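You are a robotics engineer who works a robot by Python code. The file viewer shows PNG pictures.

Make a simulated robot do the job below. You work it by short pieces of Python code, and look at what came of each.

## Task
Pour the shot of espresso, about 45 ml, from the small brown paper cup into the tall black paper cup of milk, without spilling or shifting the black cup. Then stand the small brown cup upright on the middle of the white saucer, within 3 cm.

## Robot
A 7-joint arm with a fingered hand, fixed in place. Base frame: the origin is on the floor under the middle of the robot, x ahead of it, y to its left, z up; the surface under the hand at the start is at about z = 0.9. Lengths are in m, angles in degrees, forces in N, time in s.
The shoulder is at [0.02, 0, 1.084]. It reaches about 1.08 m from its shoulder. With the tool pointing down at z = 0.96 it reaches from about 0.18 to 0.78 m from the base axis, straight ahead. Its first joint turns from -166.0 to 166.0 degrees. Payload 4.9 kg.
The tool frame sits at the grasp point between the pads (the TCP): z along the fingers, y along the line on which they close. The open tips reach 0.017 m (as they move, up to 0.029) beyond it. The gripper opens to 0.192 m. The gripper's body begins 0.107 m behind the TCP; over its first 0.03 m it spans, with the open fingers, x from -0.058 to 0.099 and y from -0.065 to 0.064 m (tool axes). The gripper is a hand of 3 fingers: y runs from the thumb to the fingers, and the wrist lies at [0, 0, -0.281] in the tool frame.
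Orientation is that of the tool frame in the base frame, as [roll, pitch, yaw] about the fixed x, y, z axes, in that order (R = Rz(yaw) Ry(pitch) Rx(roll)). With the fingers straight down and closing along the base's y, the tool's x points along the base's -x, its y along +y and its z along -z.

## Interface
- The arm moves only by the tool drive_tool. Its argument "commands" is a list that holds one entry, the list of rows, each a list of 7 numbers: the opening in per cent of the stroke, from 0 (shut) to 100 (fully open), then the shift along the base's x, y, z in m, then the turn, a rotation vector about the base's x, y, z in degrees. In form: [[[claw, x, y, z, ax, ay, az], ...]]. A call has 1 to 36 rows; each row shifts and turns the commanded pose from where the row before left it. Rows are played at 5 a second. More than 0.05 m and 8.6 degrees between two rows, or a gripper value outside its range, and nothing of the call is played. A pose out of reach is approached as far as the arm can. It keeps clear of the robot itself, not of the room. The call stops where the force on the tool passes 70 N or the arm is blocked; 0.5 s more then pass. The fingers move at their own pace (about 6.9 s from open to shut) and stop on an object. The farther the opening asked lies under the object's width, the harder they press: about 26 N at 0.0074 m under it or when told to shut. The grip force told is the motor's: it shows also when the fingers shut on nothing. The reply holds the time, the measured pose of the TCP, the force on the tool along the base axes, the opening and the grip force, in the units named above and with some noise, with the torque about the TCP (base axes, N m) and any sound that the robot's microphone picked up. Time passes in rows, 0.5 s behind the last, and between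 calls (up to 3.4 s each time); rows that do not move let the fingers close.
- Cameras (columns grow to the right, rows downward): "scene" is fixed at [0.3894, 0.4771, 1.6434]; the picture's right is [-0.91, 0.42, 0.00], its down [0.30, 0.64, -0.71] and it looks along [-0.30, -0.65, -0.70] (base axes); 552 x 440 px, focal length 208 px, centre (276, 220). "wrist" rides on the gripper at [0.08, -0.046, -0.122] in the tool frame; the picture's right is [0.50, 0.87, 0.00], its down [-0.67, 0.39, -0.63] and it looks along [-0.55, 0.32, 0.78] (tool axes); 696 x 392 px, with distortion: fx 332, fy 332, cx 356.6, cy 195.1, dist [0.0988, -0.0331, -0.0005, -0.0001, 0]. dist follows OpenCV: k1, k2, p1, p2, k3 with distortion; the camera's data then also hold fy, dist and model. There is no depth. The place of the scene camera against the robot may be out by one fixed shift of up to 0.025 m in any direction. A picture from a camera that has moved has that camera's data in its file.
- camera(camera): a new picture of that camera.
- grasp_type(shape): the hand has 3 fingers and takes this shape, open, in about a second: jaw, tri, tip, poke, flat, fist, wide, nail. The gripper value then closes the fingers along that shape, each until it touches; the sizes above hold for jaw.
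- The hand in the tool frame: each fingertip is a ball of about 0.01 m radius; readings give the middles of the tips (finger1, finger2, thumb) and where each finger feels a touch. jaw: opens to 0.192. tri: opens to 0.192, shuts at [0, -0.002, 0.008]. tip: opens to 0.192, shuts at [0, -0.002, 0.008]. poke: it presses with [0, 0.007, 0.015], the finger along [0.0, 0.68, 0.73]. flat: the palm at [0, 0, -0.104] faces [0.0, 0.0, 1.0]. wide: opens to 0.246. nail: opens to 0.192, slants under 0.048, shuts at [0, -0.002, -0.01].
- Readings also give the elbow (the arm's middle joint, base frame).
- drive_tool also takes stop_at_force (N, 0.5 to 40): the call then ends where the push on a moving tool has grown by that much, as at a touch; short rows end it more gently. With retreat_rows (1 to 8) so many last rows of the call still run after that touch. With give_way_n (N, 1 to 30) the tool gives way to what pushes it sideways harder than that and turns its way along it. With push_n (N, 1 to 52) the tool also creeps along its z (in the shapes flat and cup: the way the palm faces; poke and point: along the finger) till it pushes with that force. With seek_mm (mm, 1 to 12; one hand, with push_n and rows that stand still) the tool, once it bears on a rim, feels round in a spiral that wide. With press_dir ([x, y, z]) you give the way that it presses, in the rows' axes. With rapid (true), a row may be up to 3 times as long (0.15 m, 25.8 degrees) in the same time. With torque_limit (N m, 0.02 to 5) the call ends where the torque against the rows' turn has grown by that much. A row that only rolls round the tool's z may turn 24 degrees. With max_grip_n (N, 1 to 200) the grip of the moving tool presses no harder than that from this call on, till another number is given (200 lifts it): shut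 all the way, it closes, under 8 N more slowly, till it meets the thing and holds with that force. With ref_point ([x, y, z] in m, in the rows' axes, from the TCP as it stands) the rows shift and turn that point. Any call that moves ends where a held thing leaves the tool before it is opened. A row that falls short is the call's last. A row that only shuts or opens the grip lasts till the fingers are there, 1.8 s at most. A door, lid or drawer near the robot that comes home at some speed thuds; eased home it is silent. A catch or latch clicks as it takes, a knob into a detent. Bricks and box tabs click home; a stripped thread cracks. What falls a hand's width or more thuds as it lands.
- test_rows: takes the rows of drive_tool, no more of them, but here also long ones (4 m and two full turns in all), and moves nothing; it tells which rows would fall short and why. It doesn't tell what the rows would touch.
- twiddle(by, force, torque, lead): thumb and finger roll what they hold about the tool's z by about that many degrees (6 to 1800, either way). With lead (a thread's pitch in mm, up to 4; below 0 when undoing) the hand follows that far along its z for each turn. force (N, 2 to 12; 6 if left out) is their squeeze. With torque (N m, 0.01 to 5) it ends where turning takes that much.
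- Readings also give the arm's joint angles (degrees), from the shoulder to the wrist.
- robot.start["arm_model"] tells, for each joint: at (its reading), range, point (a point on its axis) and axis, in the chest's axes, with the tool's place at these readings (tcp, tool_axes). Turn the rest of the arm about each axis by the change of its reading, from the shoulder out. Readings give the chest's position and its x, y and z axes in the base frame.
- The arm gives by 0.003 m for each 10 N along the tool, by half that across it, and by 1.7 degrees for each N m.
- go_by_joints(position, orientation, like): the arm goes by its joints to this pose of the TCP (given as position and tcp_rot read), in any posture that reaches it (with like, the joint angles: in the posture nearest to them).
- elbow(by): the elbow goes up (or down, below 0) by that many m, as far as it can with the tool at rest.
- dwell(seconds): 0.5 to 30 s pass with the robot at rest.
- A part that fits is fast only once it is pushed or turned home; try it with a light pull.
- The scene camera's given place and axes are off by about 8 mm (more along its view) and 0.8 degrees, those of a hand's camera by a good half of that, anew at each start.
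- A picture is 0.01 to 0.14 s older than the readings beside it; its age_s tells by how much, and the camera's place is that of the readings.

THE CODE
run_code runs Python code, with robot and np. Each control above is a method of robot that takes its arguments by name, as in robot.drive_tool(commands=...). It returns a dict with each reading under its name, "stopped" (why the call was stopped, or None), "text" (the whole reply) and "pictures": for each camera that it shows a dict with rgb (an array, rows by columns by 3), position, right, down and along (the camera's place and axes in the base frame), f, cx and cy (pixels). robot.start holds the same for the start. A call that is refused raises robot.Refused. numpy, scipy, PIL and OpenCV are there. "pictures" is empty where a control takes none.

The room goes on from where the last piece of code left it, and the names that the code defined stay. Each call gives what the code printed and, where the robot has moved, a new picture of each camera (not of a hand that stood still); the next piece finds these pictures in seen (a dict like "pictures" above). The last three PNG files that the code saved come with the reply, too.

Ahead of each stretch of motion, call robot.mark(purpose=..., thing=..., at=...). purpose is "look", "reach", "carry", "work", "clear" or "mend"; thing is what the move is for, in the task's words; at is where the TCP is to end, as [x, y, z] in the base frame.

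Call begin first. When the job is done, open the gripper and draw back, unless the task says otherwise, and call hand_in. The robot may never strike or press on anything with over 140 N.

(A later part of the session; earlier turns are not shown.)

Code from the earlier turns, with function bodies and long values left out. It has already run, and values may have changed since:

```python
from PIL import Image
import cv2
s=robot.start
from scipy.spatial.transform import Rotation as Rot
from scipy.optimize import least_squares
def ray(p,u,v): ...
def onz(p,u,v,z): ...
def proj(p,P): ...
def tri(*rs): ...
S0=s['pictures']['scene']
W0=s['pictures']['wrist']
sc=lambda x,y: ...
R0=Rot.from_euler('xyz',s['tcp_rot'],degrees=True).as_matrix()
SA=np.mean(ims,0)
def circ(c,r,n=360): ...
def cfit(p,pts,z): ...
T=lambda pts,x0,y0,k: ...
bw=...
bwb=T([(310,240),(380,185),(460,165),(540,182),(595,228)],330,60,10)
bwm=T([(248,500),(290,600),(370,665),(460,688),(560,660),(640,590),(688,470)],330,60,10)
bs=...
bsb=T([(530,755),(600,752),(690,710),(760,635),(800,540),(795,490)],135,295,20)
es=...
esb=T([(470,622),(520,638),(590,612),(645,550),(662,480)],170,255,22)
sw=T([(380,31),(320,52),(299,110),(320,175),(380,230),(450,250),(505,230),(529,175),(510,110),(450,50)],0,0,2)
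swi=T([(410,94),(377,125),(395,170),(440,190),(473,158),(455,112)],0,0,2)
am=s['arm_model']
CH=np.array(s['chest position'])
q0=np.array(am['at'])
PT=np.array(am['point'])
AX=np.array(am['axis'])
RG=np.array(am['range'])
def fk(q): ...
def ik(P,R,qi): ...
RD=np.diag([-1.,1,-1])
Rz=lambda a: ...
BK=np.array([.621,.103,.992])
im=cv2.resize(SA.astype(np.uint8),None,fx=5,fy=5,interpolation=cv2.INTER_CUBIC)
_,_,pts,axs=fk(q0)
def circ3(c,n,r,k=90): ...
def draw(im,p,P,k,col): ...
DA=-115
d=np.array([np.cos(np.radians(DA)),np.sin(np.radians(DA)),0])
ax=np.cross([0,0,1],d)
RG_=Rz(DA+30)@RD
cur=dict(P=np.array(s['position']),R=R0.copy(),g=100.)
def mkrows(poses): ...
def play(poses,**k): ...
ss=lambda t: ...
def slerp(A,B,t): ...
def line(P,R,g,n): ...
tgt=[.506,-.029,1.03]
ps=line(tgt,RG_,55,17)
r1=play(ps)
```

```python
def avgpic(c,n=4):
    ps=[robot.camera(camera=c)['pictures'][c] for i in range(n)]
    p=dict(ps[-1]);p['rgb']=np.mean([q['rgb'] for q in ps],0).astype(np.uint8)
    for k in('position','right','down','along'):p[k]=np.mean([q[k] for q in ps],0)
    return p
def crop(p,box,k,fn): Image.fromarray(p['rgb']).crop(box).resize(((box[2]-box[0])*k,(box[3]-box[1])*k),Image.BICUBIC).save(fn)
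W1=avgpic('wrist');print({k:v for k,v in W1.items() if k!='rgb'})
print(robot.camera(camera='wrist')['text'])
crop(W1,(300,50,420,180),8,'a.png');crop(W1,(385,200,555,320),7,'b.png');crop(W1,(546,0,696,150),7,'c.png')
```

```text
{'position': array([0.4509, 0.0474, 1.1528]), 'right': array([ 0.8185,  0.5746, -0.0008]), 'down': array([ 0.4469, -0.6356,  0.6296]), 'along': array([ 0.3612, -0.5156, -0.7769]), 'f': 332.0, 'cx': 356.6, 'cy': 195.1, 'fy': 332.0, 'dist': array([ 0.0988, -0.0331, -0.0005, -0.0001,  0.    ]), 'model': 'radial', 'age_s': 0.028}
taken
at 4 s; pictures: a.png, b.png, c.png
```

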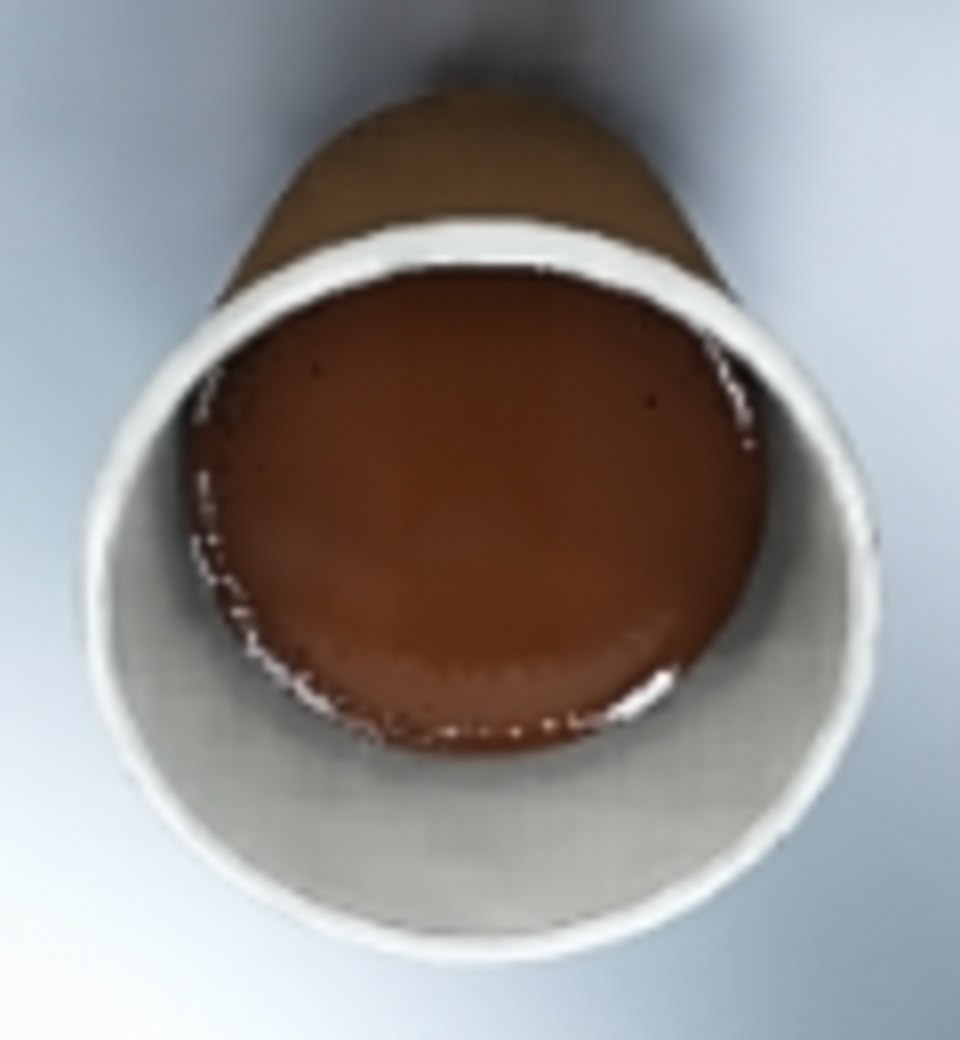

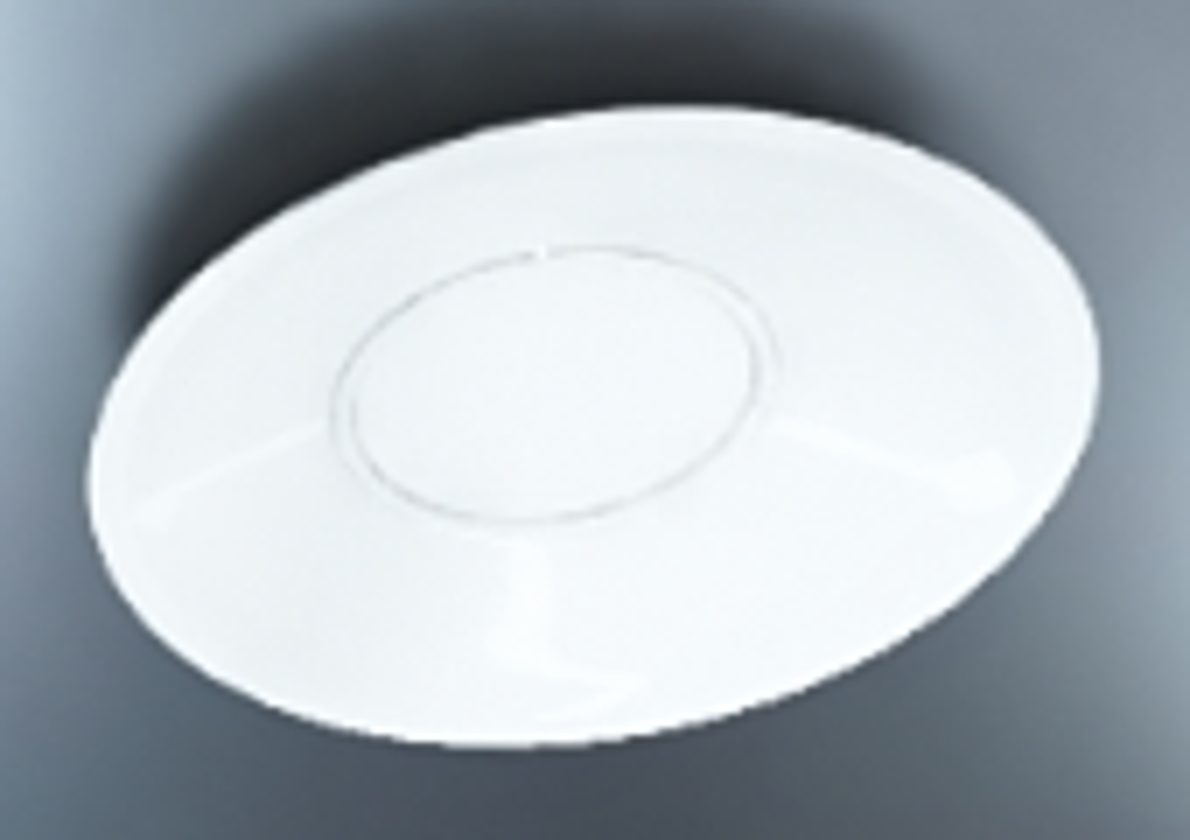

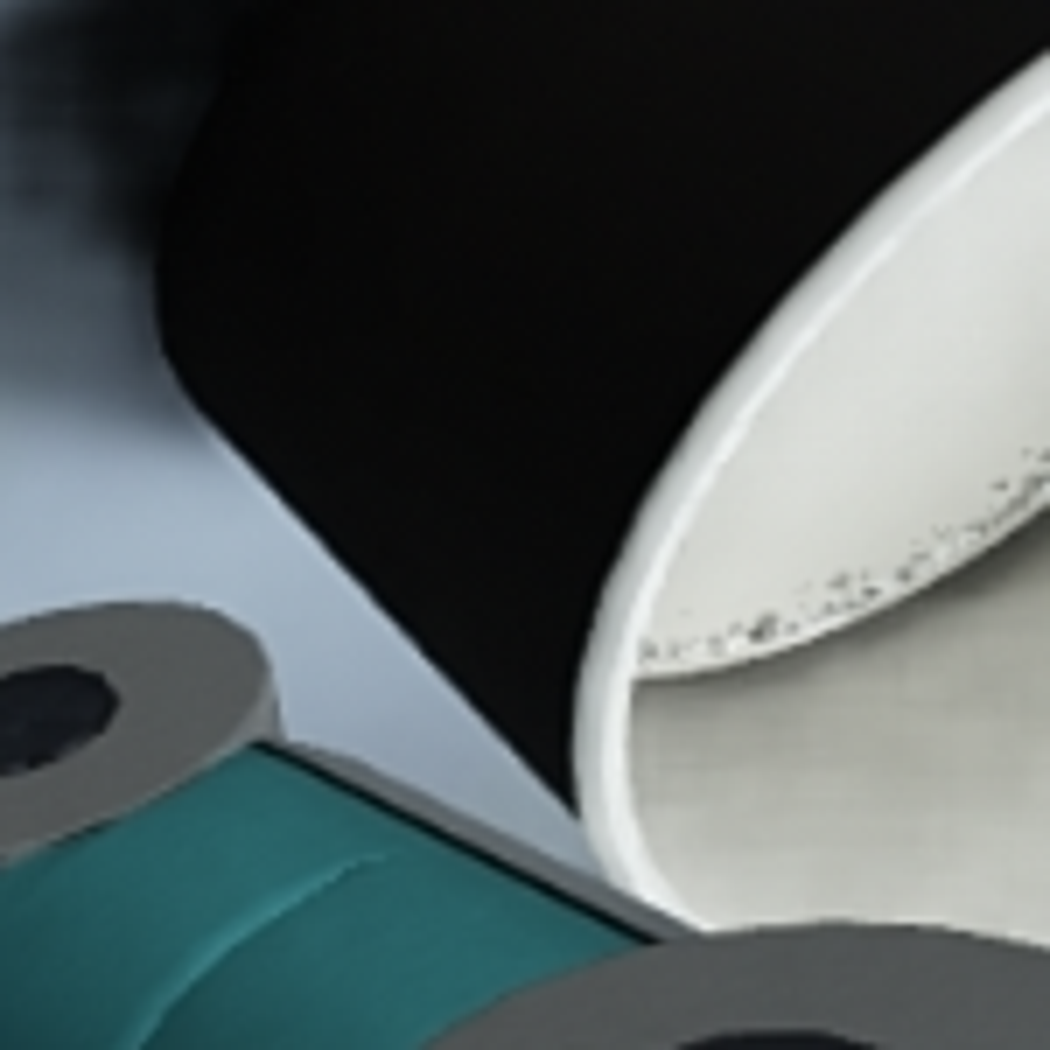

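```python
e1=T([(480,217),(350,237),(220,305),(120,415),(78,580),(125,745),(250,890),(480,963),(700,900),(830,770),(882,590),(845,430),(740,305),(620,240)],300,50,8)
e1b=T([(300,165),(370,112),(480,85),(590,112),(655,168)],300,50,8)
e1l=T([(188,460),(225,620),(340,725),(480,760),(620,728),(730,620),(770,470)],300,50,8)
s1=T([(680,103),(500,128),(300,203),(150,320),(86,480),(150,635),(320,725),(510,749),(750,708),(950,610),(1060,490),(1101,370),(1040,220),(880,130)],385,200,7)
s1i=T([(600,246),(480,266),(380,330),(340,410),(390,488),(520,522),(660,492),(745,425),(765,360),(715,280)],385,200,7)
b1=T([(1045,48),(900,172),(760,325),(660,465),(595,600),(573,740),(583,830),(610,885)],546,0,7)
b1b=T([(215,90),(175,180),(157,280),(165,350)],546,0,7)
for z in(.95,.955,.96,.965,.97): print('brown rim',z,cfit(W1,e1,z))
for z in(.89,.9,.91): print('brown base',z,cfit(W1,e1b,z))
for z in(.925,.93,.935): print('liq',z,cfit(W1,e1l,z))
for z in(.9,.905,.91,.915,.92): print('saucer',z,cfit(W1,s1,z)[0],cfit(W0,sw,z)[0],cfit(W1,s1i,z)[0],cfit(W0,swi,z)[0])
for z in(.98,.99,1.0,1.01): print('black',z,cfit(W1,b1,z),cfit(W0,bw,z)[0])
R1=Rot.from_euler('xyz',r1['tcp_rot'],degrees=True).as_matrix();P1=np.array(r1['position'])
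print('cam in tool',R1.T@(W1['position']-P1),R0.T@(W0['position']-s['position']))
im=cv2.resize(W1['rgb'],None,fx=4,fy=4,interpolation=cv2.INTER_CUBIC)
for t in r1['fingertips']:
    P=P1+R1@t;draw(im,W1,circ3(P,P-W1['position'],.01),4,(255,0,0))
Image.fromarray(im[280:1250,720:2240]).save('a.png')
```

```text
brown rim 0.95 (array([ 0.5133, -0.0383,  0.0337]), np.float64(0.0003174143951584304))
brown rim 0.955 (array([ 0.5118, -0.0362,  0.0329]), np.float64(0.00030958859646124424))
brown rim 0.96 (array([ 0.5103, -0.0341,  0.032 ]), np.float64(0.0003017627977640432))
brown rim 0.965 (array([ 0.5087, -0.0319,  0.0312]), np.float64(0.0002939369990668345))
brown rim 0.97 (array([ 0.5072, -0.0298,  0.0304]), np.float64(0.00028611120036963))
brown base 0.89 (array([ 0.5125, -0.0373,  0.0234]), np.float64(8.19098338415331e-05))
brown base 0.9 (array([ 0.5101, -0.0341,  0.0225]), np.float64(7.879302129048717e-05))
brown base 0.91 (array([ 0.5078, -0.0308,  0.0216]), np.float64(7.567620873943448e-05))
liq 0.925 (array([ 0.5139, -0.0391,  0.0265]), np.float64(0.00015716632258960542))
liq 0.93 (array([ 0.5125, -0.0372,  0.026 ]), np.float64(0.00015371666669433212))
liq 0.935 (array([ 0.5111, -0.0353,  0.0254]), np.float64(0.0001502670107990292))
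saucer 0.9 [ 0.7342 -0.1342  0.081 ] [ 0.7211 -0.1202  0.0778] [ 0.7179 -0.1231  0.0332] [ 0.7124 -0.1172  0.0335]
saucer 0.905 [ 0.7286 -0.1306  0.0794] [ 0.7184 -0.1192  0.077 ] [ 0.7126 -0.1197  0.0326] [ 0.7099 -0.1162  0.0332]
saucer 0.91 [ 0.723  -0.127   0.0778] [ 0.7158 -0.1183  0.0762] [ 0.7074 -0.1163  0.0319] [ 0.7073 -0.1153  0.0329]
saucer 0.915 [ 0.7174 -0.1234  0.0762] [ 0.7131 -0.1173  0.0754] [ 0.7021 -0.113   0.0313] [ 0.7048 -0.1143  0.0325]
saucer 0.92 [ 0.7118 -0.1199  0.0746] [ 0.7105 -0.1163  0.0747] [ 0.6968 -0.1096  0.0306] [ 0.7022 -0.1134  0.0322]
black 0.98 (array([0.6327, 0.1011, 0.0416]), np.float64(9.269445418528564e-05)) [0.6248 0.1067 0.0402]
black 0.99 (array([0.6222, 0.098 , 0.0392]), np.float64(8.73301917902927e-05)) [0.6208 0.1036 0.0392]
black 1.0 (array([0.6117, 0.0949, 0.0368]), np.float64(8.196592939532239e-05)) [0.6168 0.1004 0.0383]
black 1.01 (array([0.6012, 0.0917, 0.0344]), np.float64(7.660166700035306e-05)) [0.6128 0.0973 0.0373]
cam in tool [ 0.0806 -0.0466 -0.1222] [ 0.0813 -0.0453 -0.1241]
at 4 s; pictures: a.png
```

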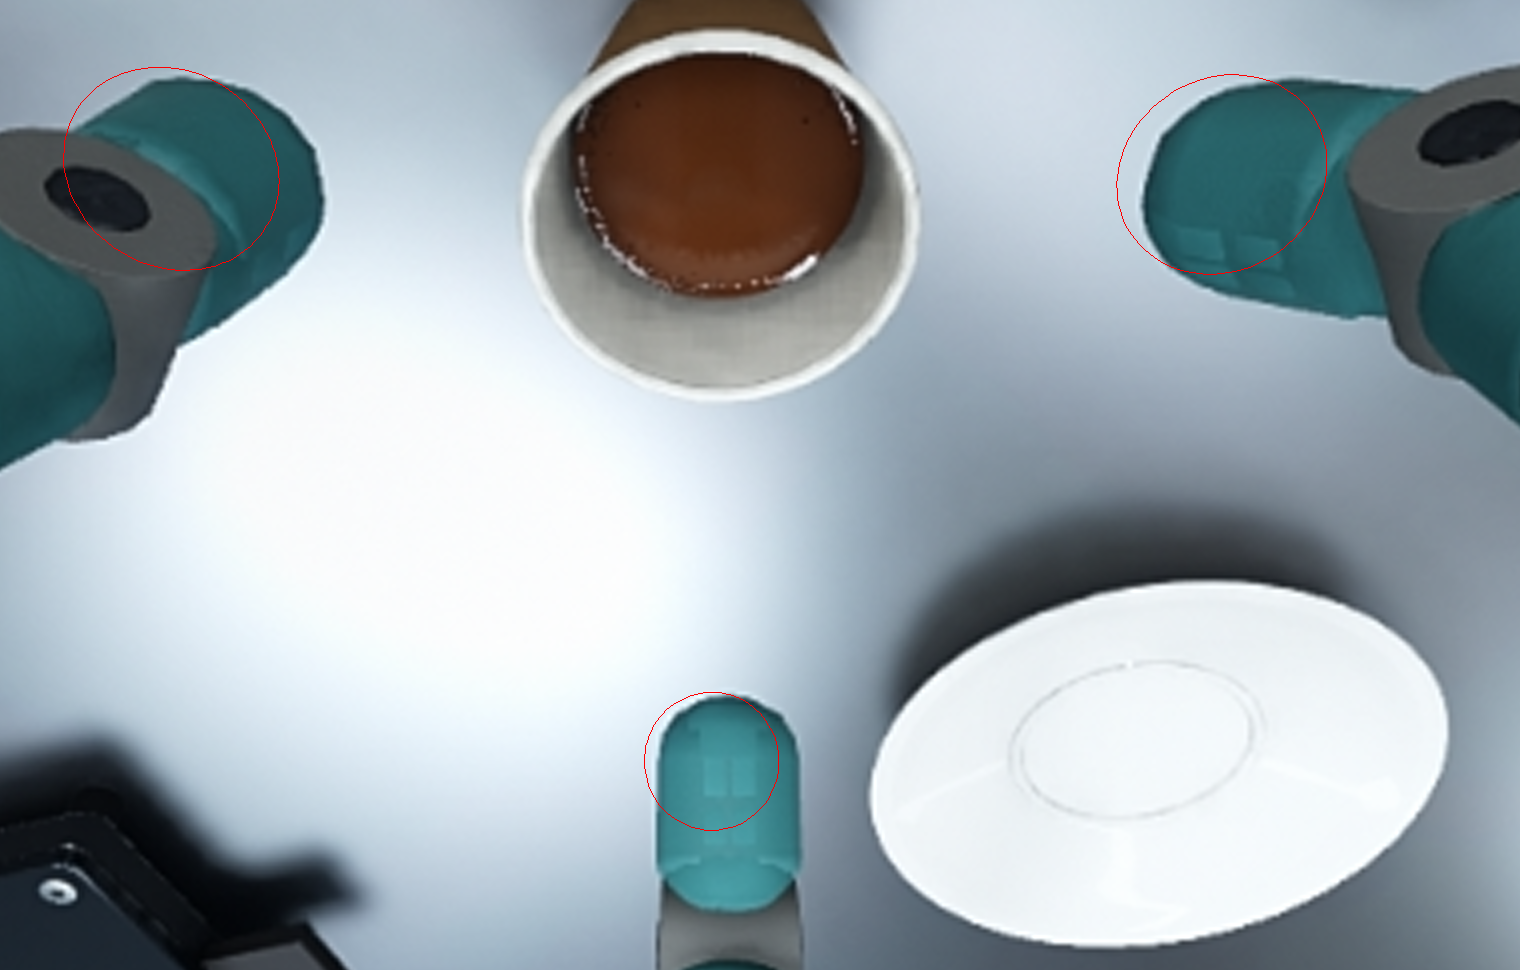

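```python
cur['P']=np.array([.504,-.0285,1.0306])
G=np.array([.5073,-.035,.950])
robot.mark(purpose='reach',thing='small brown paper cup',at=G.tolist())
ps=line(G,RG_,43,8)
ps+=[(G,RG_,43)]+[(G,RG_,0)]*3
r2=play(ps,max_grip_n=5)
```

```text
clock: 7.6
position: [0.5077, -0.0319, 0.9499]
tcp_rot: [-179.9, 0.0, 95.2]
ft_force: [0.4, -1.1, -0.1]
mean force: [-0.02, 0.02, 0.1]
moment: [0.01, -0.01, 0.02]
gripper_width: 0.0513
grasp_force: 4.8
shape: jaw
fingertips: [[0.0289, 0.0173, 0.0071], [-0.0298, 0.0178, 0.0069], [-0.0001, -0.0354, 0.0083]]
touch: [[0.0228, 0.0136, 0.0061], [-0.0232, 0.0143, 0.0062], [-0.0013, -0.0283, 0.0068]]
joint angles: [-4.2, 7.1, 8.8, 107.1, 0.1, 57.2, -1.0]
elbow: [0.128, 0.0068, 1.4252]
joints allow a turn about the tool's z of: [170.0, -170.0]
chest position: [-0.0003, -0.0005, 1.0838]
chest axes: [[1.0, 0.0, -0.0001], [0.0, 1.0, 0.0], [0.0001, 0.0, 1.0]]
cmd [ 0.5073 -0.035   0.95  ] [180.   0.  95.]
at 8 s; pictures: scene, wrist
```

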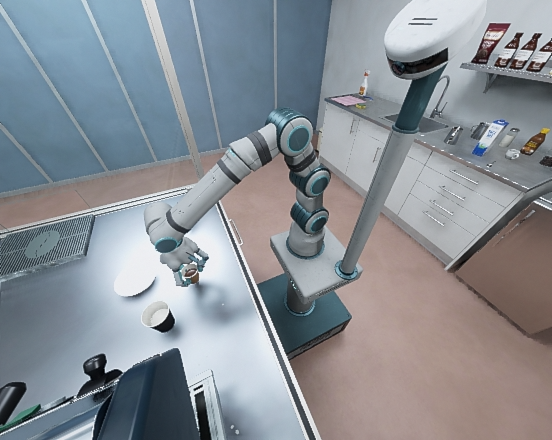

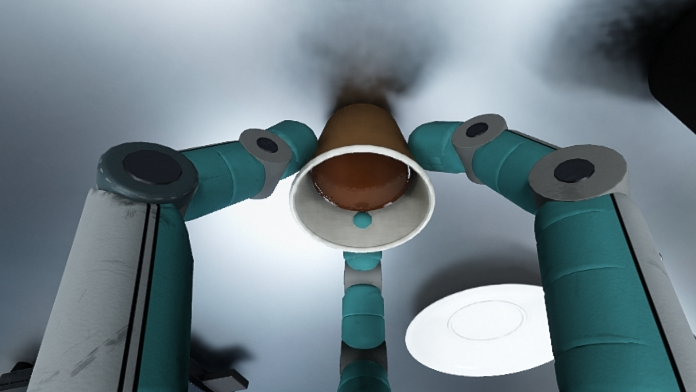

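```python
W2=avgpic('wrist');print(W2['position'],W2['position']-RG_@[.08,-.046,-.122])
crop(W2,(275,90,450,265),6,'a.png')
S2=avgpic('scene');crop(S2,(110,190,250,350),7,'b.png')
```

```text
[0.4553 0.0439 1.0723] [ 0.5081 -0.0318  0.9503]
at 8 s; pictures: a.png, b.png
```

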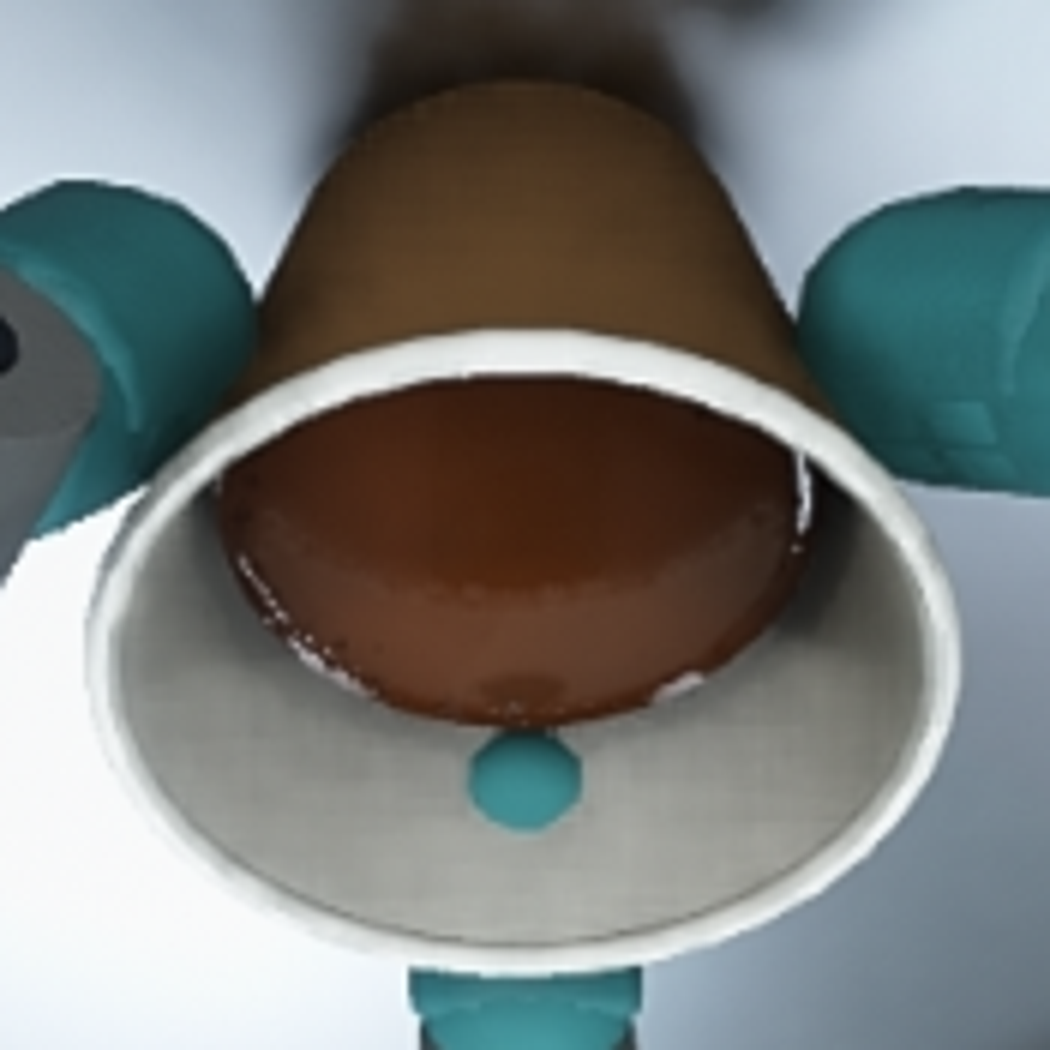

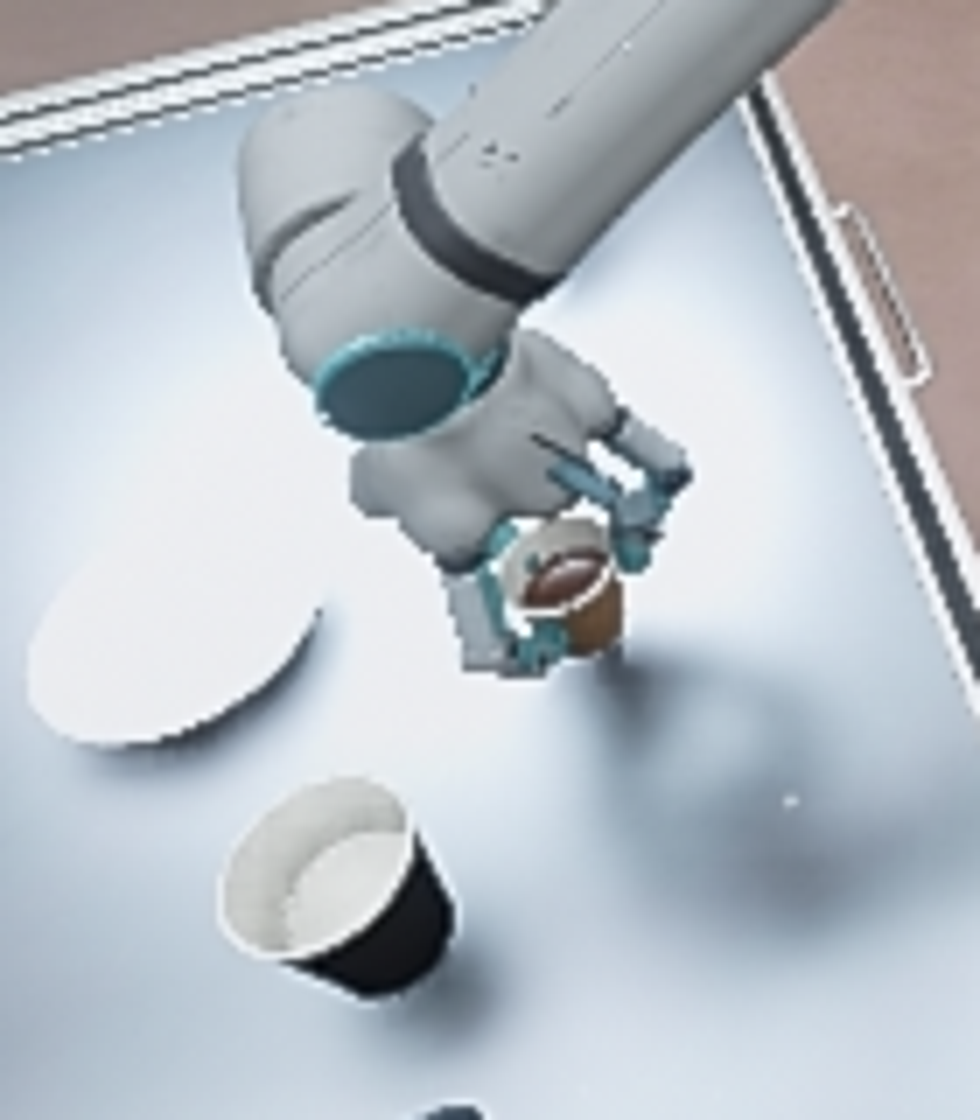

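```python
def corr(p):
    q=dict(p);q['position']=np.array(p['position'])-.003*np.array(p['right'])-.001*np.array(p['down']);return q
e2=T([(520,328),(380,343),(240,405),(135,505),(84,660),(140,810),(300,930),(520,977),(740,932),(900,810),(963,660),(915,500),(810,410),(670,347)],275,90,6)
e2b=T([(360,135),(440,92),(520,79),(600,92),(675,135)],275,90,6)
for z in(.955,.96,.965):print(z,cfit(corr(W2),e2,z),cfit(corr(W1),e1,z)[0])
print(cfit(corr(W2),e2b,.9))
P2=np.array([.508,-.0319,.9502])
for uv in[(152,165),(267,145)]:
    o,dd=ray(corr(W2),*uv);o=RG_.T@(o-P2);dd=RG_.T@dd;print('joint',o+dd*(.012-o[0])/dd[0])
BK=np.array([.620,.099,.991])
dt=RG_.T@d
LIP=dt*.031+[0,0,-.010]
def pourpose(th):
    h=np.interp(th,[0,20,30,40,50,60,70,80,90,100,105],[.075,.06,.048,.036,.028,.023,.021,.022,.026,.032,.037])
    back=np.interp(th,[0,70,100],[.015,.015,.010])
    R=Rot.from_rotvec(ax*np.radians(th)).as_matrix()@RG_
    return BK-d*back+[0,0,h]-R@LIP,R,0
def body():
    pts=[]
    for a in(30,150,270):
        u=np.array([np.cos(np.radians(a)),np.sin(np.radians(a)),0])
        ch=[(.035,.007),(.052,-.006),(.072,-.04),(.053,-.104)]
        for (ra,za),(rb,zb) in zip(ch,ch[1:]):
            for t in np.linspace(0,1,10):pts.append([*(u*(ra+(rb-ra)*t)+[0,0,za+(zb-za)*t]),.013,0])
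    for a in np.linspace(0,6.28,36):
        u=np.array([np.cos(a),np.sin(a),0])
        for t in np.linspace(0,1,15):pts.append([*(u*(.032-.0095*t)+[0,0,-.01+.06*t]),0,1])
        pts.append([*(u*.066+[0,0,-.104]),0,2]);pts.append([*(u*.066+[0,0,-.165]),0,2])
    return np.array(pts)
BD=body()
def clear(P,R):
    X=P+BD[:,:3]@R.T;rr=np.linalg.norm(X[:,:2]-BK[:2],axis=1)
    dist=np.min([np.hypot(np.maximum(rr-(.04-.012*t),0),X[:,2]-(BK[2]-.09*t)) for t in np.linspace(0,1,30)],0)-BD[:,3]
    return np.array([dist[BD[:,4]==k].min() for k in range(3)]+[X[:,2].min(),(P+R@[0,0,-.281])[2]])
for th in(20,30,40,50,60,70,80,90,100,105):
    P,R,_=pourpose(th);print(th,P,clear(P,R))
cur['P']=np.array([.5078,-.033,.950])
def bez(cs,t):
    cs=[np.array(c,float) for c in cs]
    while len(cs)>1:cs=[a+(b-a)*t for a,b in zip(cs,cs[1:])]
    return cs[0]
Pe,Re,_=pourpose(30);n=24
carry=[(bez([cur['P'],cur['P']+[0,0,.15],Pe+[-.03,-.035,.035],Pe],ss(i/n)),slerp(RG_,Re,ss((i/n-.35)/.65)),0) for i in range(1,n+1)]
print(np.array([np.r_[p,clear(p,r)[:2]] for p,r,g in carry]))
print(robot.test_rows(commands=[mkrows(carry+[pourpose(t) for t in np.linspace(37,105,11)])])['text'])
```

```text
0.955 (array([ 0.5122, -0.0385,  0.0329]), np.float64(0.00037492255902253933)) [ 0.5087 -0.037   0.0328]
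0.96 (array([ 0.5096, -0.035 ,  0.0315]), np.float64(0.0003588556933845992)) [ 0.5072 -0.0349  0.0319]
0.965 (array([ 0.507 , -0.0315,  0.0301]), np.float64(0.00034278882774665953)) [ 0.5056 -0.0328  0.0311]
(array([ 0.5101, -0.0356,  0.0222]), np.float64(3.615961856970982e-05))
joint [ 0.012  -0.069  -0.0505]
joint [ 0.012  -0.0459 -0.0205]
20 [0.6401 0.1421 1.0522] [0.0359 0.0075 0.1368 0.9975 1.3163]
30 [0.6398 0.1415 1.0458] [0.0275 0.0099 0.1142 0.9913 1.2892]
40 [0.6391 0.1399 1.0393] [0.0195 0.0099 0.0915 0.9865 1.2545]
50 [0.638  0.1376 1.0363] [0.0154 0.0103 0.0733 0.987  1.2169]
60 [0.6365 0.1345 1.0358] [0.0138 0.0117 0.0593 0.9914 1.1763]
70 [0.6348 0.1307 1.0377] [0.0131 0.015  0.0498 0.9995 1.1338]
80 [0.6321 0.1249 1.0418] [0.0142 0.0206 0.0456 0.995  1.0906]
90 [0.6292 0.1186 1.048 ] [0.0164 0.0251 0.0433 0.9822 1.048 ]
100 [0.6261 0.1121 1.0553] [0.0191 0.0311 0.0388 0.9618 1.0065]
105 [0.6249 0.1095 1.0605] [0.0215 0.0361 0.0345 0.9543 0.9878]
[[ 0.5078 -0.033   0.9523  0.0526  0.1042]
 [ 0.5079 -0.0328  0.9587  0.0528  0.1032]
 [ 0.5084 -0.0322  0.9684  0.054   0.1012]
 [ 0.5094 -0.0308  0.9806  0.0565  0.0986]
 [ 0.5114 -0.0281  0.9943  0.06    0.0962]
 [ 0.5146 -0.0237  1.0085  0.062   0.0931]
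 [ 0.5192 -0.0174  1.0224  0.0619  0.0876]
 [ 0.5253 -0.0091  1.0352  0.0614  0.0794]
 [ 0.5329  0.0012  1.0464  0.0614  0.0685]
 [ 0.5418  0.0132  1.0556  0.0595  0.055 ]
 [ 0.5518  0.0267  1.0626  0.0582  0.0417]
 [ 0.5625  0.0411  1.0673  0.0594  0.0321]
 [ 0.5736  0.0559  1.0698  0.0627  0.0304]
 [ 0.5846  0.0706  1.0705  0.0591  0.0286]
 [ 0.5952  0.0846  1.0694  0.0551  0.025 ]
 [ 0.605   0.0974  1.0672  0.0521  0.0222]
 [ 0.6137  0.1087  1.0641  0.0482  0.0187]
 [ 0.6211  0.1183  1.0605  0.0439  0.0148]
 [ 0.6272  0.1261  1.0568  0.0396  0.011 ]
 [ 0.632   0.1321  1.0533  0.0355  0.0075]
 [ 0.6355  0.1364  1.0503  0.032   0.0056]
 [ 0.6379  0.1393  1.0479  0.0295  0.0081]
 [ 0.6393  0.1409  1.0464  0.028   0.0097]
 [ 0.6398  0.1415  1.0458  0.0275  0.0099]]
every row is in reach
fingertips at the last pose, as now bent (base frame): [[0.624, 0.106, 1.095], [0.657, 0.105, 1.046], [0.602, 0.132, 1.045]]
at 8 s; pictures: scene, wrist
```

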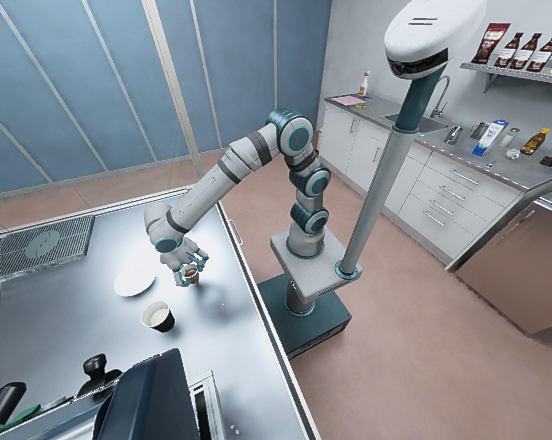

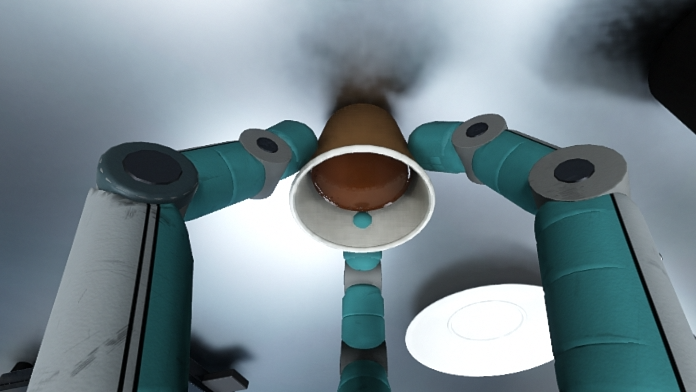

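```python
def pourpose(th):
    h=np.interp(th,[0,25,30,40,50,60,70,80,90,100,105],[.085,.063,.055,.041,.031,.025,.022,.023,.026,.032,.037])
    back=np.interp(th,[0,70,100],[.015,.015,.010])
    R=Rot.from_rotvec(ax*np.radians(th)).as_matrix()@RG_
    return BK-d*back+[0,0,h]-R@LIP,R,0
Pe,Re,_=pourpose(25);n=24
carry=[(bez([cur['P'],cur['P']+[0,0,.15],Pe+[-.03,-.035,.035],Pe],ss(i/n)),slerp(RG_,Re,ss((i/n-.35)/.65)),0) for i in range(1,n+1)]
print(np.min([clear(p,r)[:2] for p,r,g in carry],0))
robot.mark(purpose='carry',thing='small brown paper cup',at=Pe.tolist())
r3=play(carry)
W3=avgpic('wrist');S3=avgpic('scene')
crop(W3,(200,60,520,340),4,'a.png');crop(S3,(70,220,230,370),7,'b.png')
```

```text
[0.0406 0.0146]
clock: 12.6
position: [0.6399, 0.1392, 1.0562]
tcp_rot: [167.0, -21.4, 97.6]
ft_force: [-0.9, 0.2, -0.7]
moment: [-0.02, -0.01, -0.01]
gripper_width: 0.0518
grasp_force: 4.6
shape: jaw
fingertips: [[0.03, 0.0166, 0.007], [-0.0306, 0.0165, 0.007], [0.0, -0.0353, 0.007]]
touch: [[0.0217, 0.0145, 0.0058], [-0.0225, 0.0132, 0.0063], [-0.0014, -0.0279, 0.0066]]
joint angles: [-9.5, 17.9, 3.1, 84.2, 23.2, 62.2, -4.3]
elbow: [0.1747, 0.0265, 1.4095]
joints allow a turn about the tool's z of: [170.0, -160.0]
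chest position: [-0.0003, -0.0004, 1.0838]
chest axes: [[1.0, 0.0, -0.0001], [0.0, 1.0, 0.0], [0.0001, 0.0, 1.0]]
cmd [0.64   0.1419 1.058 ] [166.8757 -21.469   97.4986]
at 13 s; pictures: scene, wrist, a.png, b.png
```

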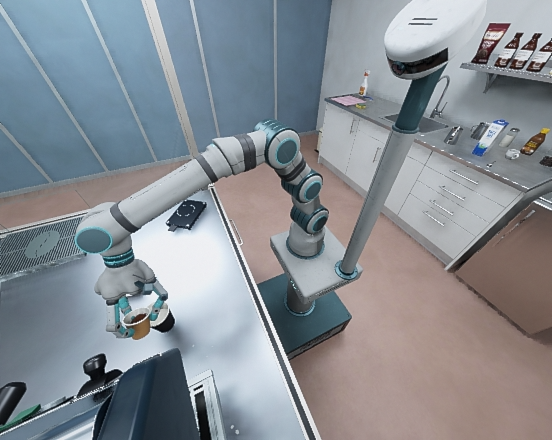

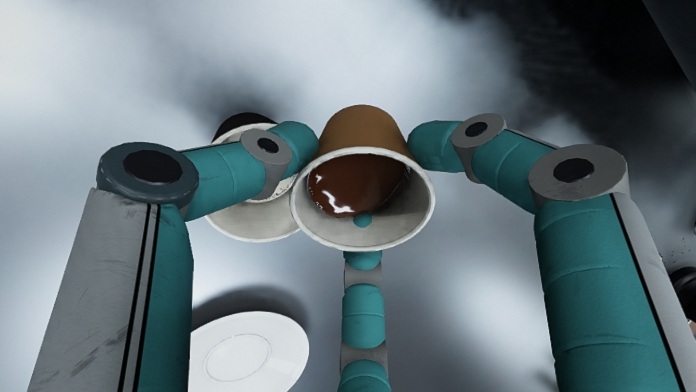

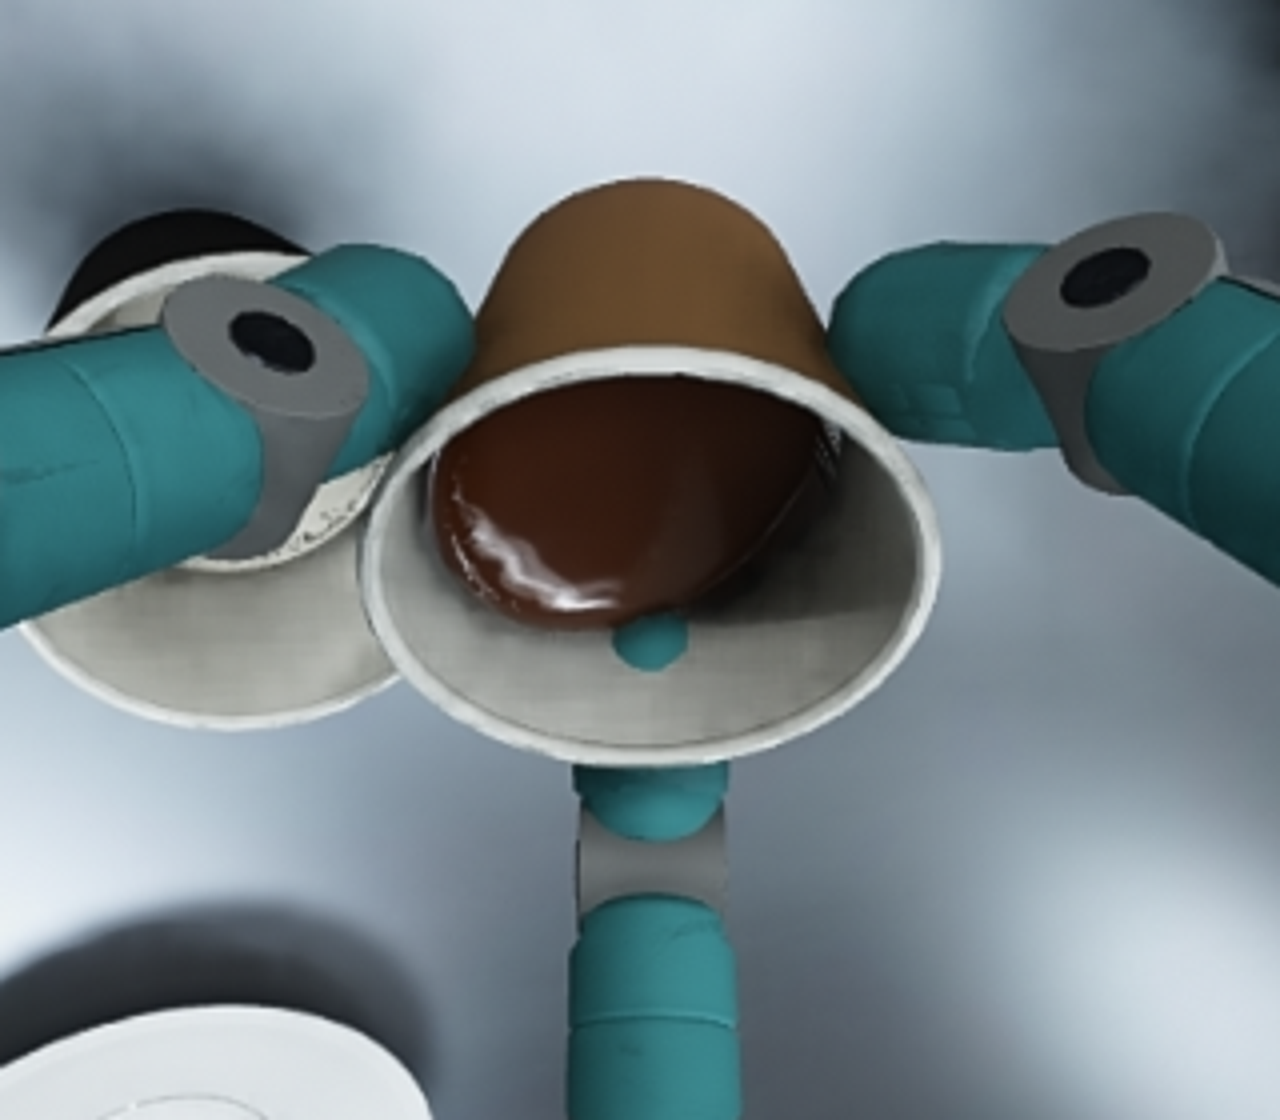

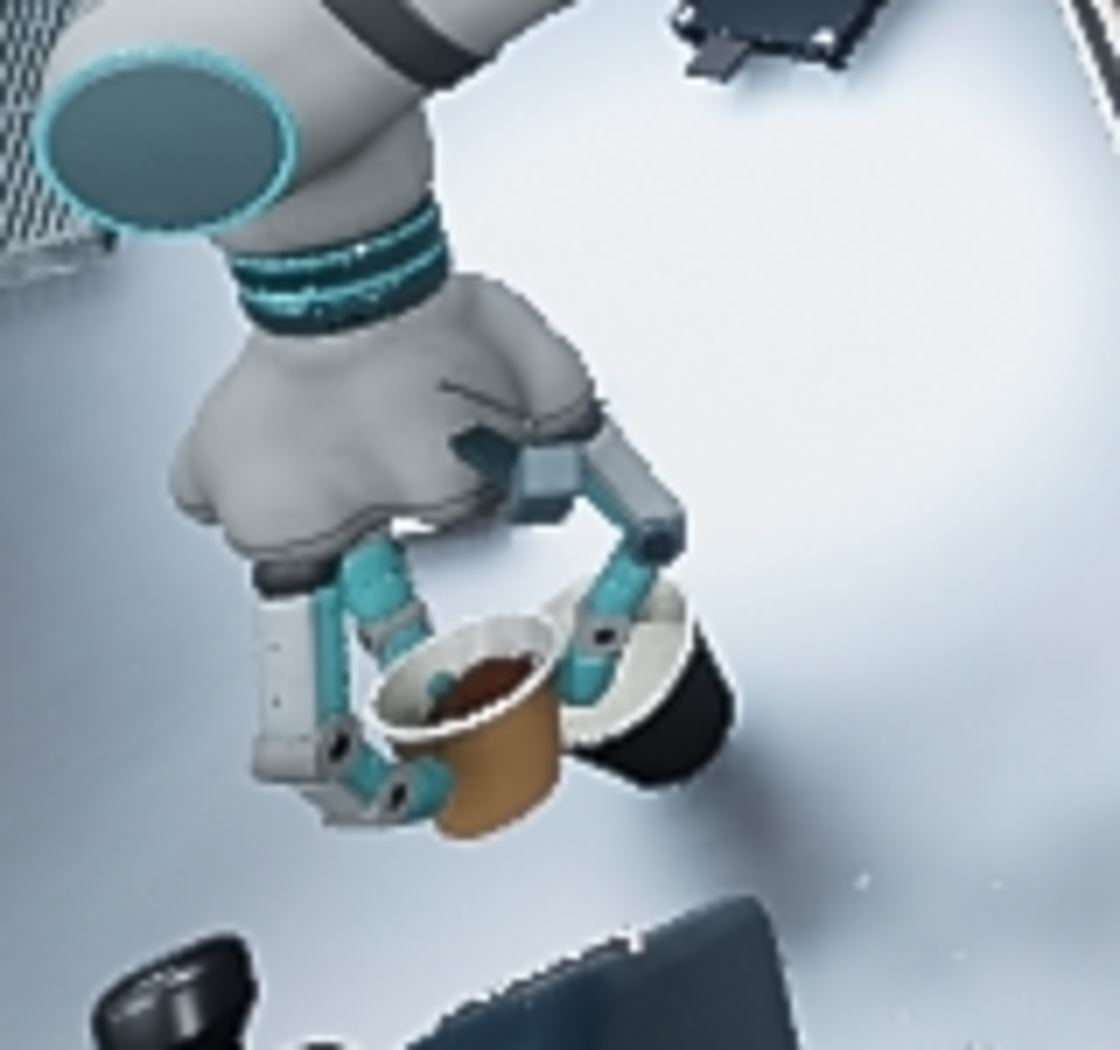

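```python
b3=T([(50,328),(110,283),(180,258),(250,250),(300,255),(20,632),(60,678),(130,715),(230,731),(320,718),(395,683)],200,60,4)
b3b=T([(90,255),(135,220),(190,208),(245,217),(280,236)],200,60,4)
for z in(.985,.99,.995,1.0):print(z,cfit(corr(W3),b3,z),cfit(corr(W1),b1,z)[0],cfit(corr(W0),bw,z)[0])
print(cfit(corr(W3),b3b,.9))
print(W3['position']-cur['R']@[.08,-.046,-.122])
# retained volume vs tilt
g=np.mgrid[-.03:.03:.0006,-.03:.03:.0006,0.003:.06:.0006].reshape(3,-1).T
g=g[np.hypot(g[:,0],g[:,1])<.0215+.008*g[:,2]/.06]
for th in range(40,86,5):
    t=np.radians(th);print(th,round((((g[:,2]-.06)*np.cos(t)-(g[:,0]-.0295)*np.sin(t))<0).sum()*.0006**3*1e6,1),end='; ')
```

```text
0.985 (array([0.6242, 0.097 , 0.0414]), np.float64(0.0002186971683824794)) [0.6239 0.0982 0.0403] [0.6234 0.1019 0.0397]
0.99 (array([0.6227, 0.0986, 0.0403]), np.float64(0.00021329812614146577)) [0.6187 0.0967 0.0391] [0.6214 0.1004 0.0392]
0.995 (array([0.6211, 0.1003, 0.0393]), np.float64(0.0002078990839004433)) [0.6134 0.0951 0.0378] [0.6194 0.0988 0.0387]
1.0 (array([0.6195, 0.1019, 0.0383]), np.float64(0.00020250004165943097)) [0.6081 0.0936 0.0366] [0.6174 0.0973 0.0382]
(array([0.6223, 0.1   , 0.0266]), np.float64(3.22122402411836e-05))
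[0.6398 0.1388 1.0589]
40 61.9; 45 52.4; 50 42.7; 55 32.7; 60 23.8; 65 16.1; 70 9.6; 75 4.4; 80 0.8; 85 0.0;
at 13 s; pictures: none, as the robot has not moved
```

```python
BK=np.array([.6215,.099,.992])
def pourpose(th):
    h=np.interp(th,[0,25,30,40,50,60,70,80,90,100,105,110],[.085,.062,.055,.042,.032,.026,.023,.023,.026,.032,.037,.05])
    back=np.interp(th,[25,45,70,100],[.015,.012,.012,.008])
    R=Rot.from_rotvec(ax*np.radians(th)).as_matrix()@RG_
    return BK-d*back+[0,0,h]-R@LIP,R,0
steps=[1.5,3,4,4,3.5,2.5,2]+[1.8]*12+[2]*6+[2.5]*4+[2.5,2,1.4]
ths=25+np.cumsum(steps);print(ths,len(ths))
ps=[pourpose(t) for t in ths];ps+=[ps[-1]]*2
print(np.min([clear(p,r) for p,r,g in ps],0))
robot.mark(purpose='work',thing='pour the espresso into the tall black paper cup',at=ps[-1][0].tolist())
r4=play(ps)
W4=avgpic('wrist',1);S4=avgpic('scene',1)
crop(W4,(150,80,470,392),3,'a.png');crop(S4,(90,210,250,360),7,'b.png')
```

```text
[26.5 29.5 33.5 37.5 41.  43.5 45.5 47.3 49.1 50.9 52.7 54.5 56.3 58.1
 59.9 61.7 63.5 65.3 67.1 69.1 71.1 73.1 75.1 77.1 79.1 81.6 84.1 86.6
 89.1 91.6 93.6 95. ] 32
[0.0147 0.0123 0.0436 0.9728 1.0283]
clock: 20.2
position: [0.6273, 0.1113, 1.0521]
tcp_rot: [79.5, -59.6, 164.1]
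ft_force: [1.3, -1.1, 0.2]
mean force: [-0.15, -0.31, 0.07]
moment: [0.0, -0.02, 0.02]
gripper_width: 0.0518
grasp_force: 5.3
shape: jaw
fingertips: [[0.03, 0.0166, 0.007], [-0.0292, 0.0178, 0.0074], [0.0, -0.0353, 0.007]]
touch: [[0.0219, 0.0141, 0.0066], [-0.0241, 0.0139, 0.0059], [-0.001, -0.0276, 0.0059]]
joint angles: [17.4, 28.3, 14.4, 93.4, 99.0, 88.6, -76.5]
elbow: [0.247, -0.0695, 1.3481]
joints allow a turn about the tool's z of: [250.0, -90.0]
chest position: [-0.0003, -0.0005, 1.0838]
chest axes: [[1.0, 0.0, -0.0001], [0.0, 1.0, 0.0], [0.0001, 0.0, 1.0]]
cmd [0.6282 0.1134 1.0528] [ 80.075  -59.6245 163.5844]
at 21 s; pictures: scene, wrist, a.png, b.png
```

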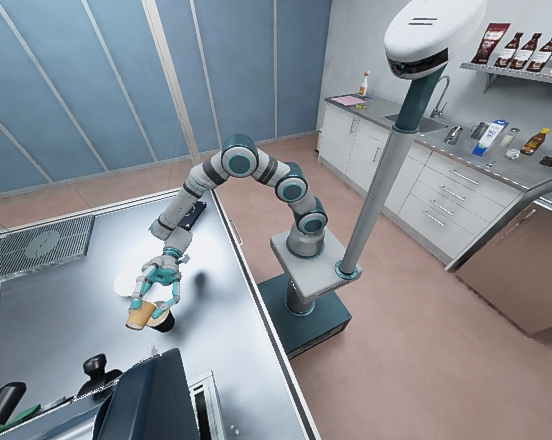

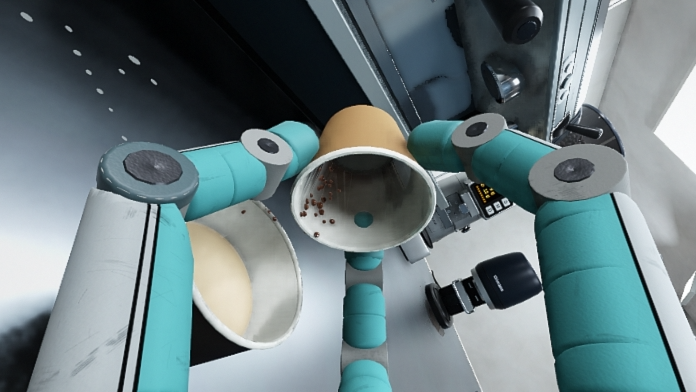

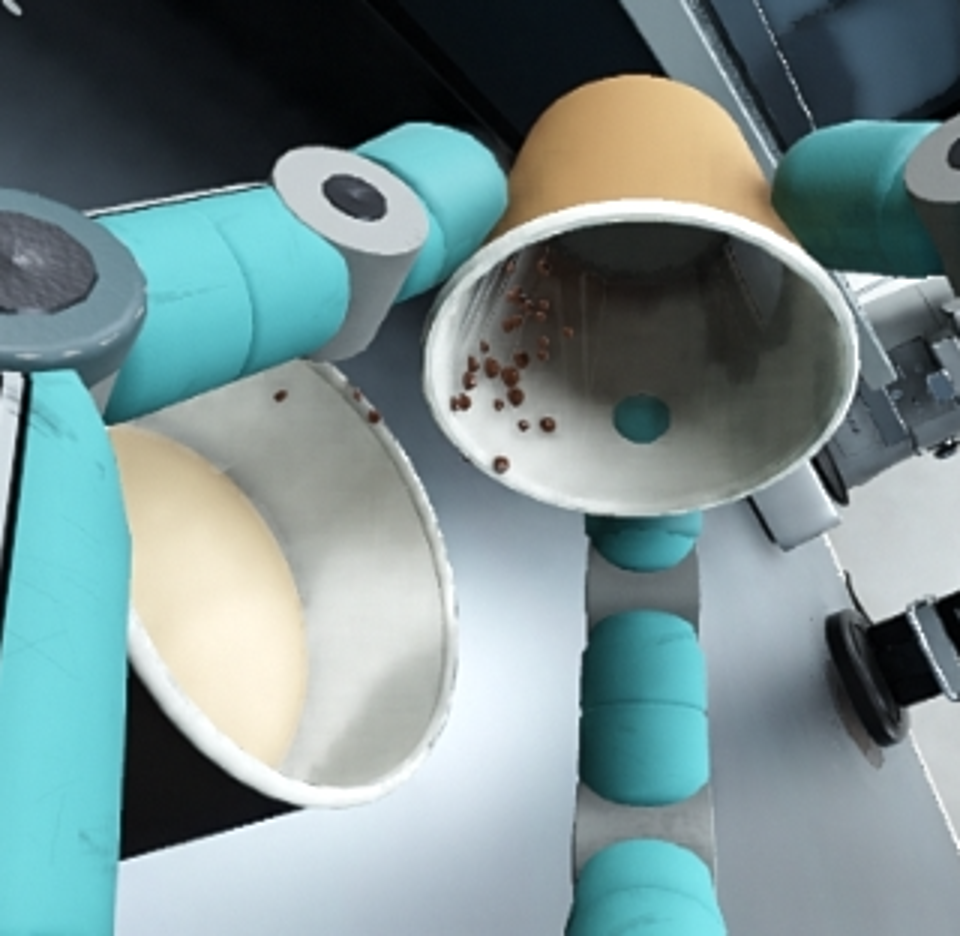

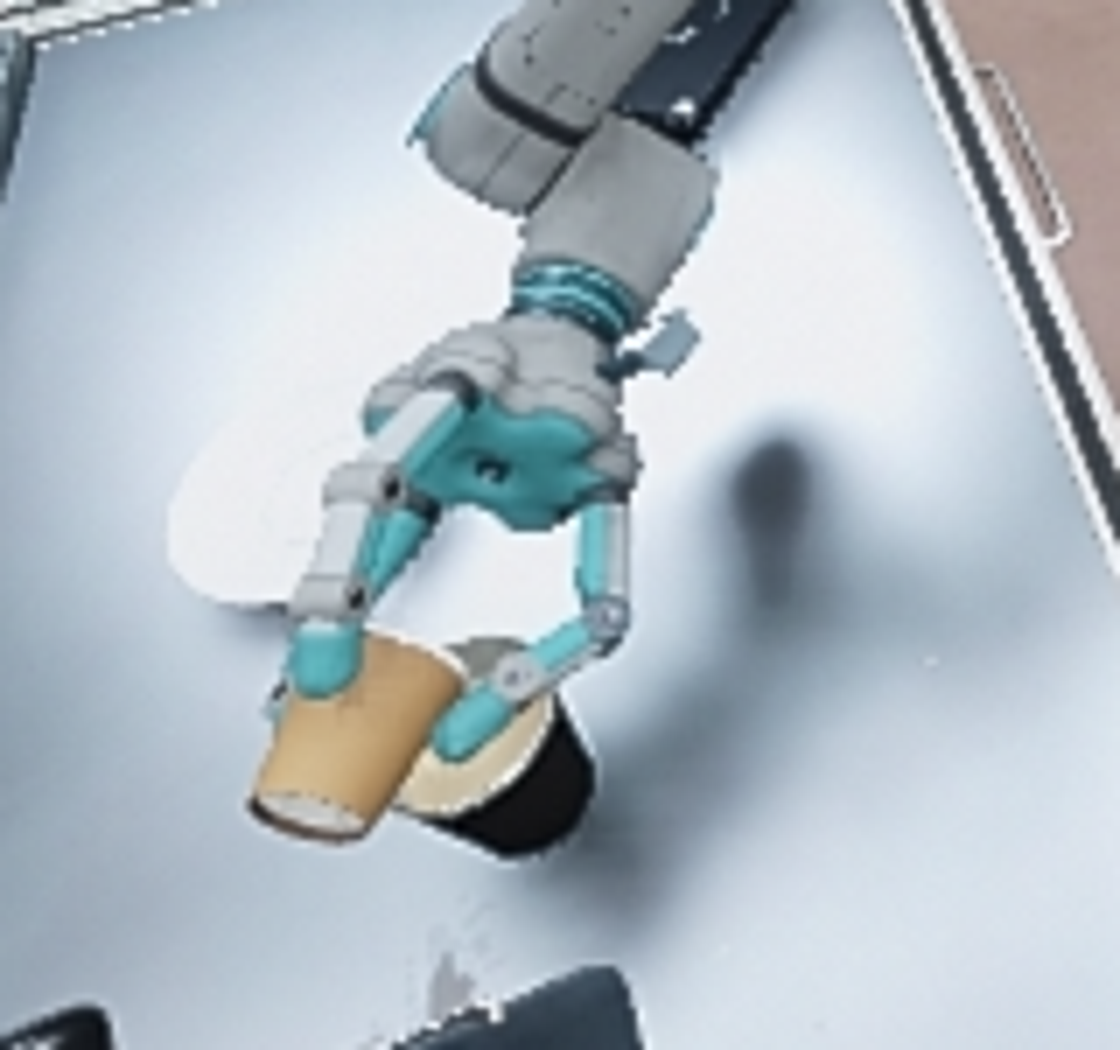

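```python
W4=avgpic('wrist',3);S4=avgpic('scene',6)
Pp=onz(S4,90+450/7,210+975/7,.9)+[0,.012,0];print(Pp,proj(corr(W4),Pp))
crop(S4,(125,300,195,370),14,'b.png');crop(W4,(130,20,450,300),4,'a.png')
SAp=dict(S0);SAp['rgb']=SA.astype(np.uint8);crop(SAp,(125,300,195,370),14,'c.png')
```

```text
[0.659  0.1676 0.9   ] [[173.3989 236.5218]]
at 21 s; pictures: b.png, a.png, c.png
```

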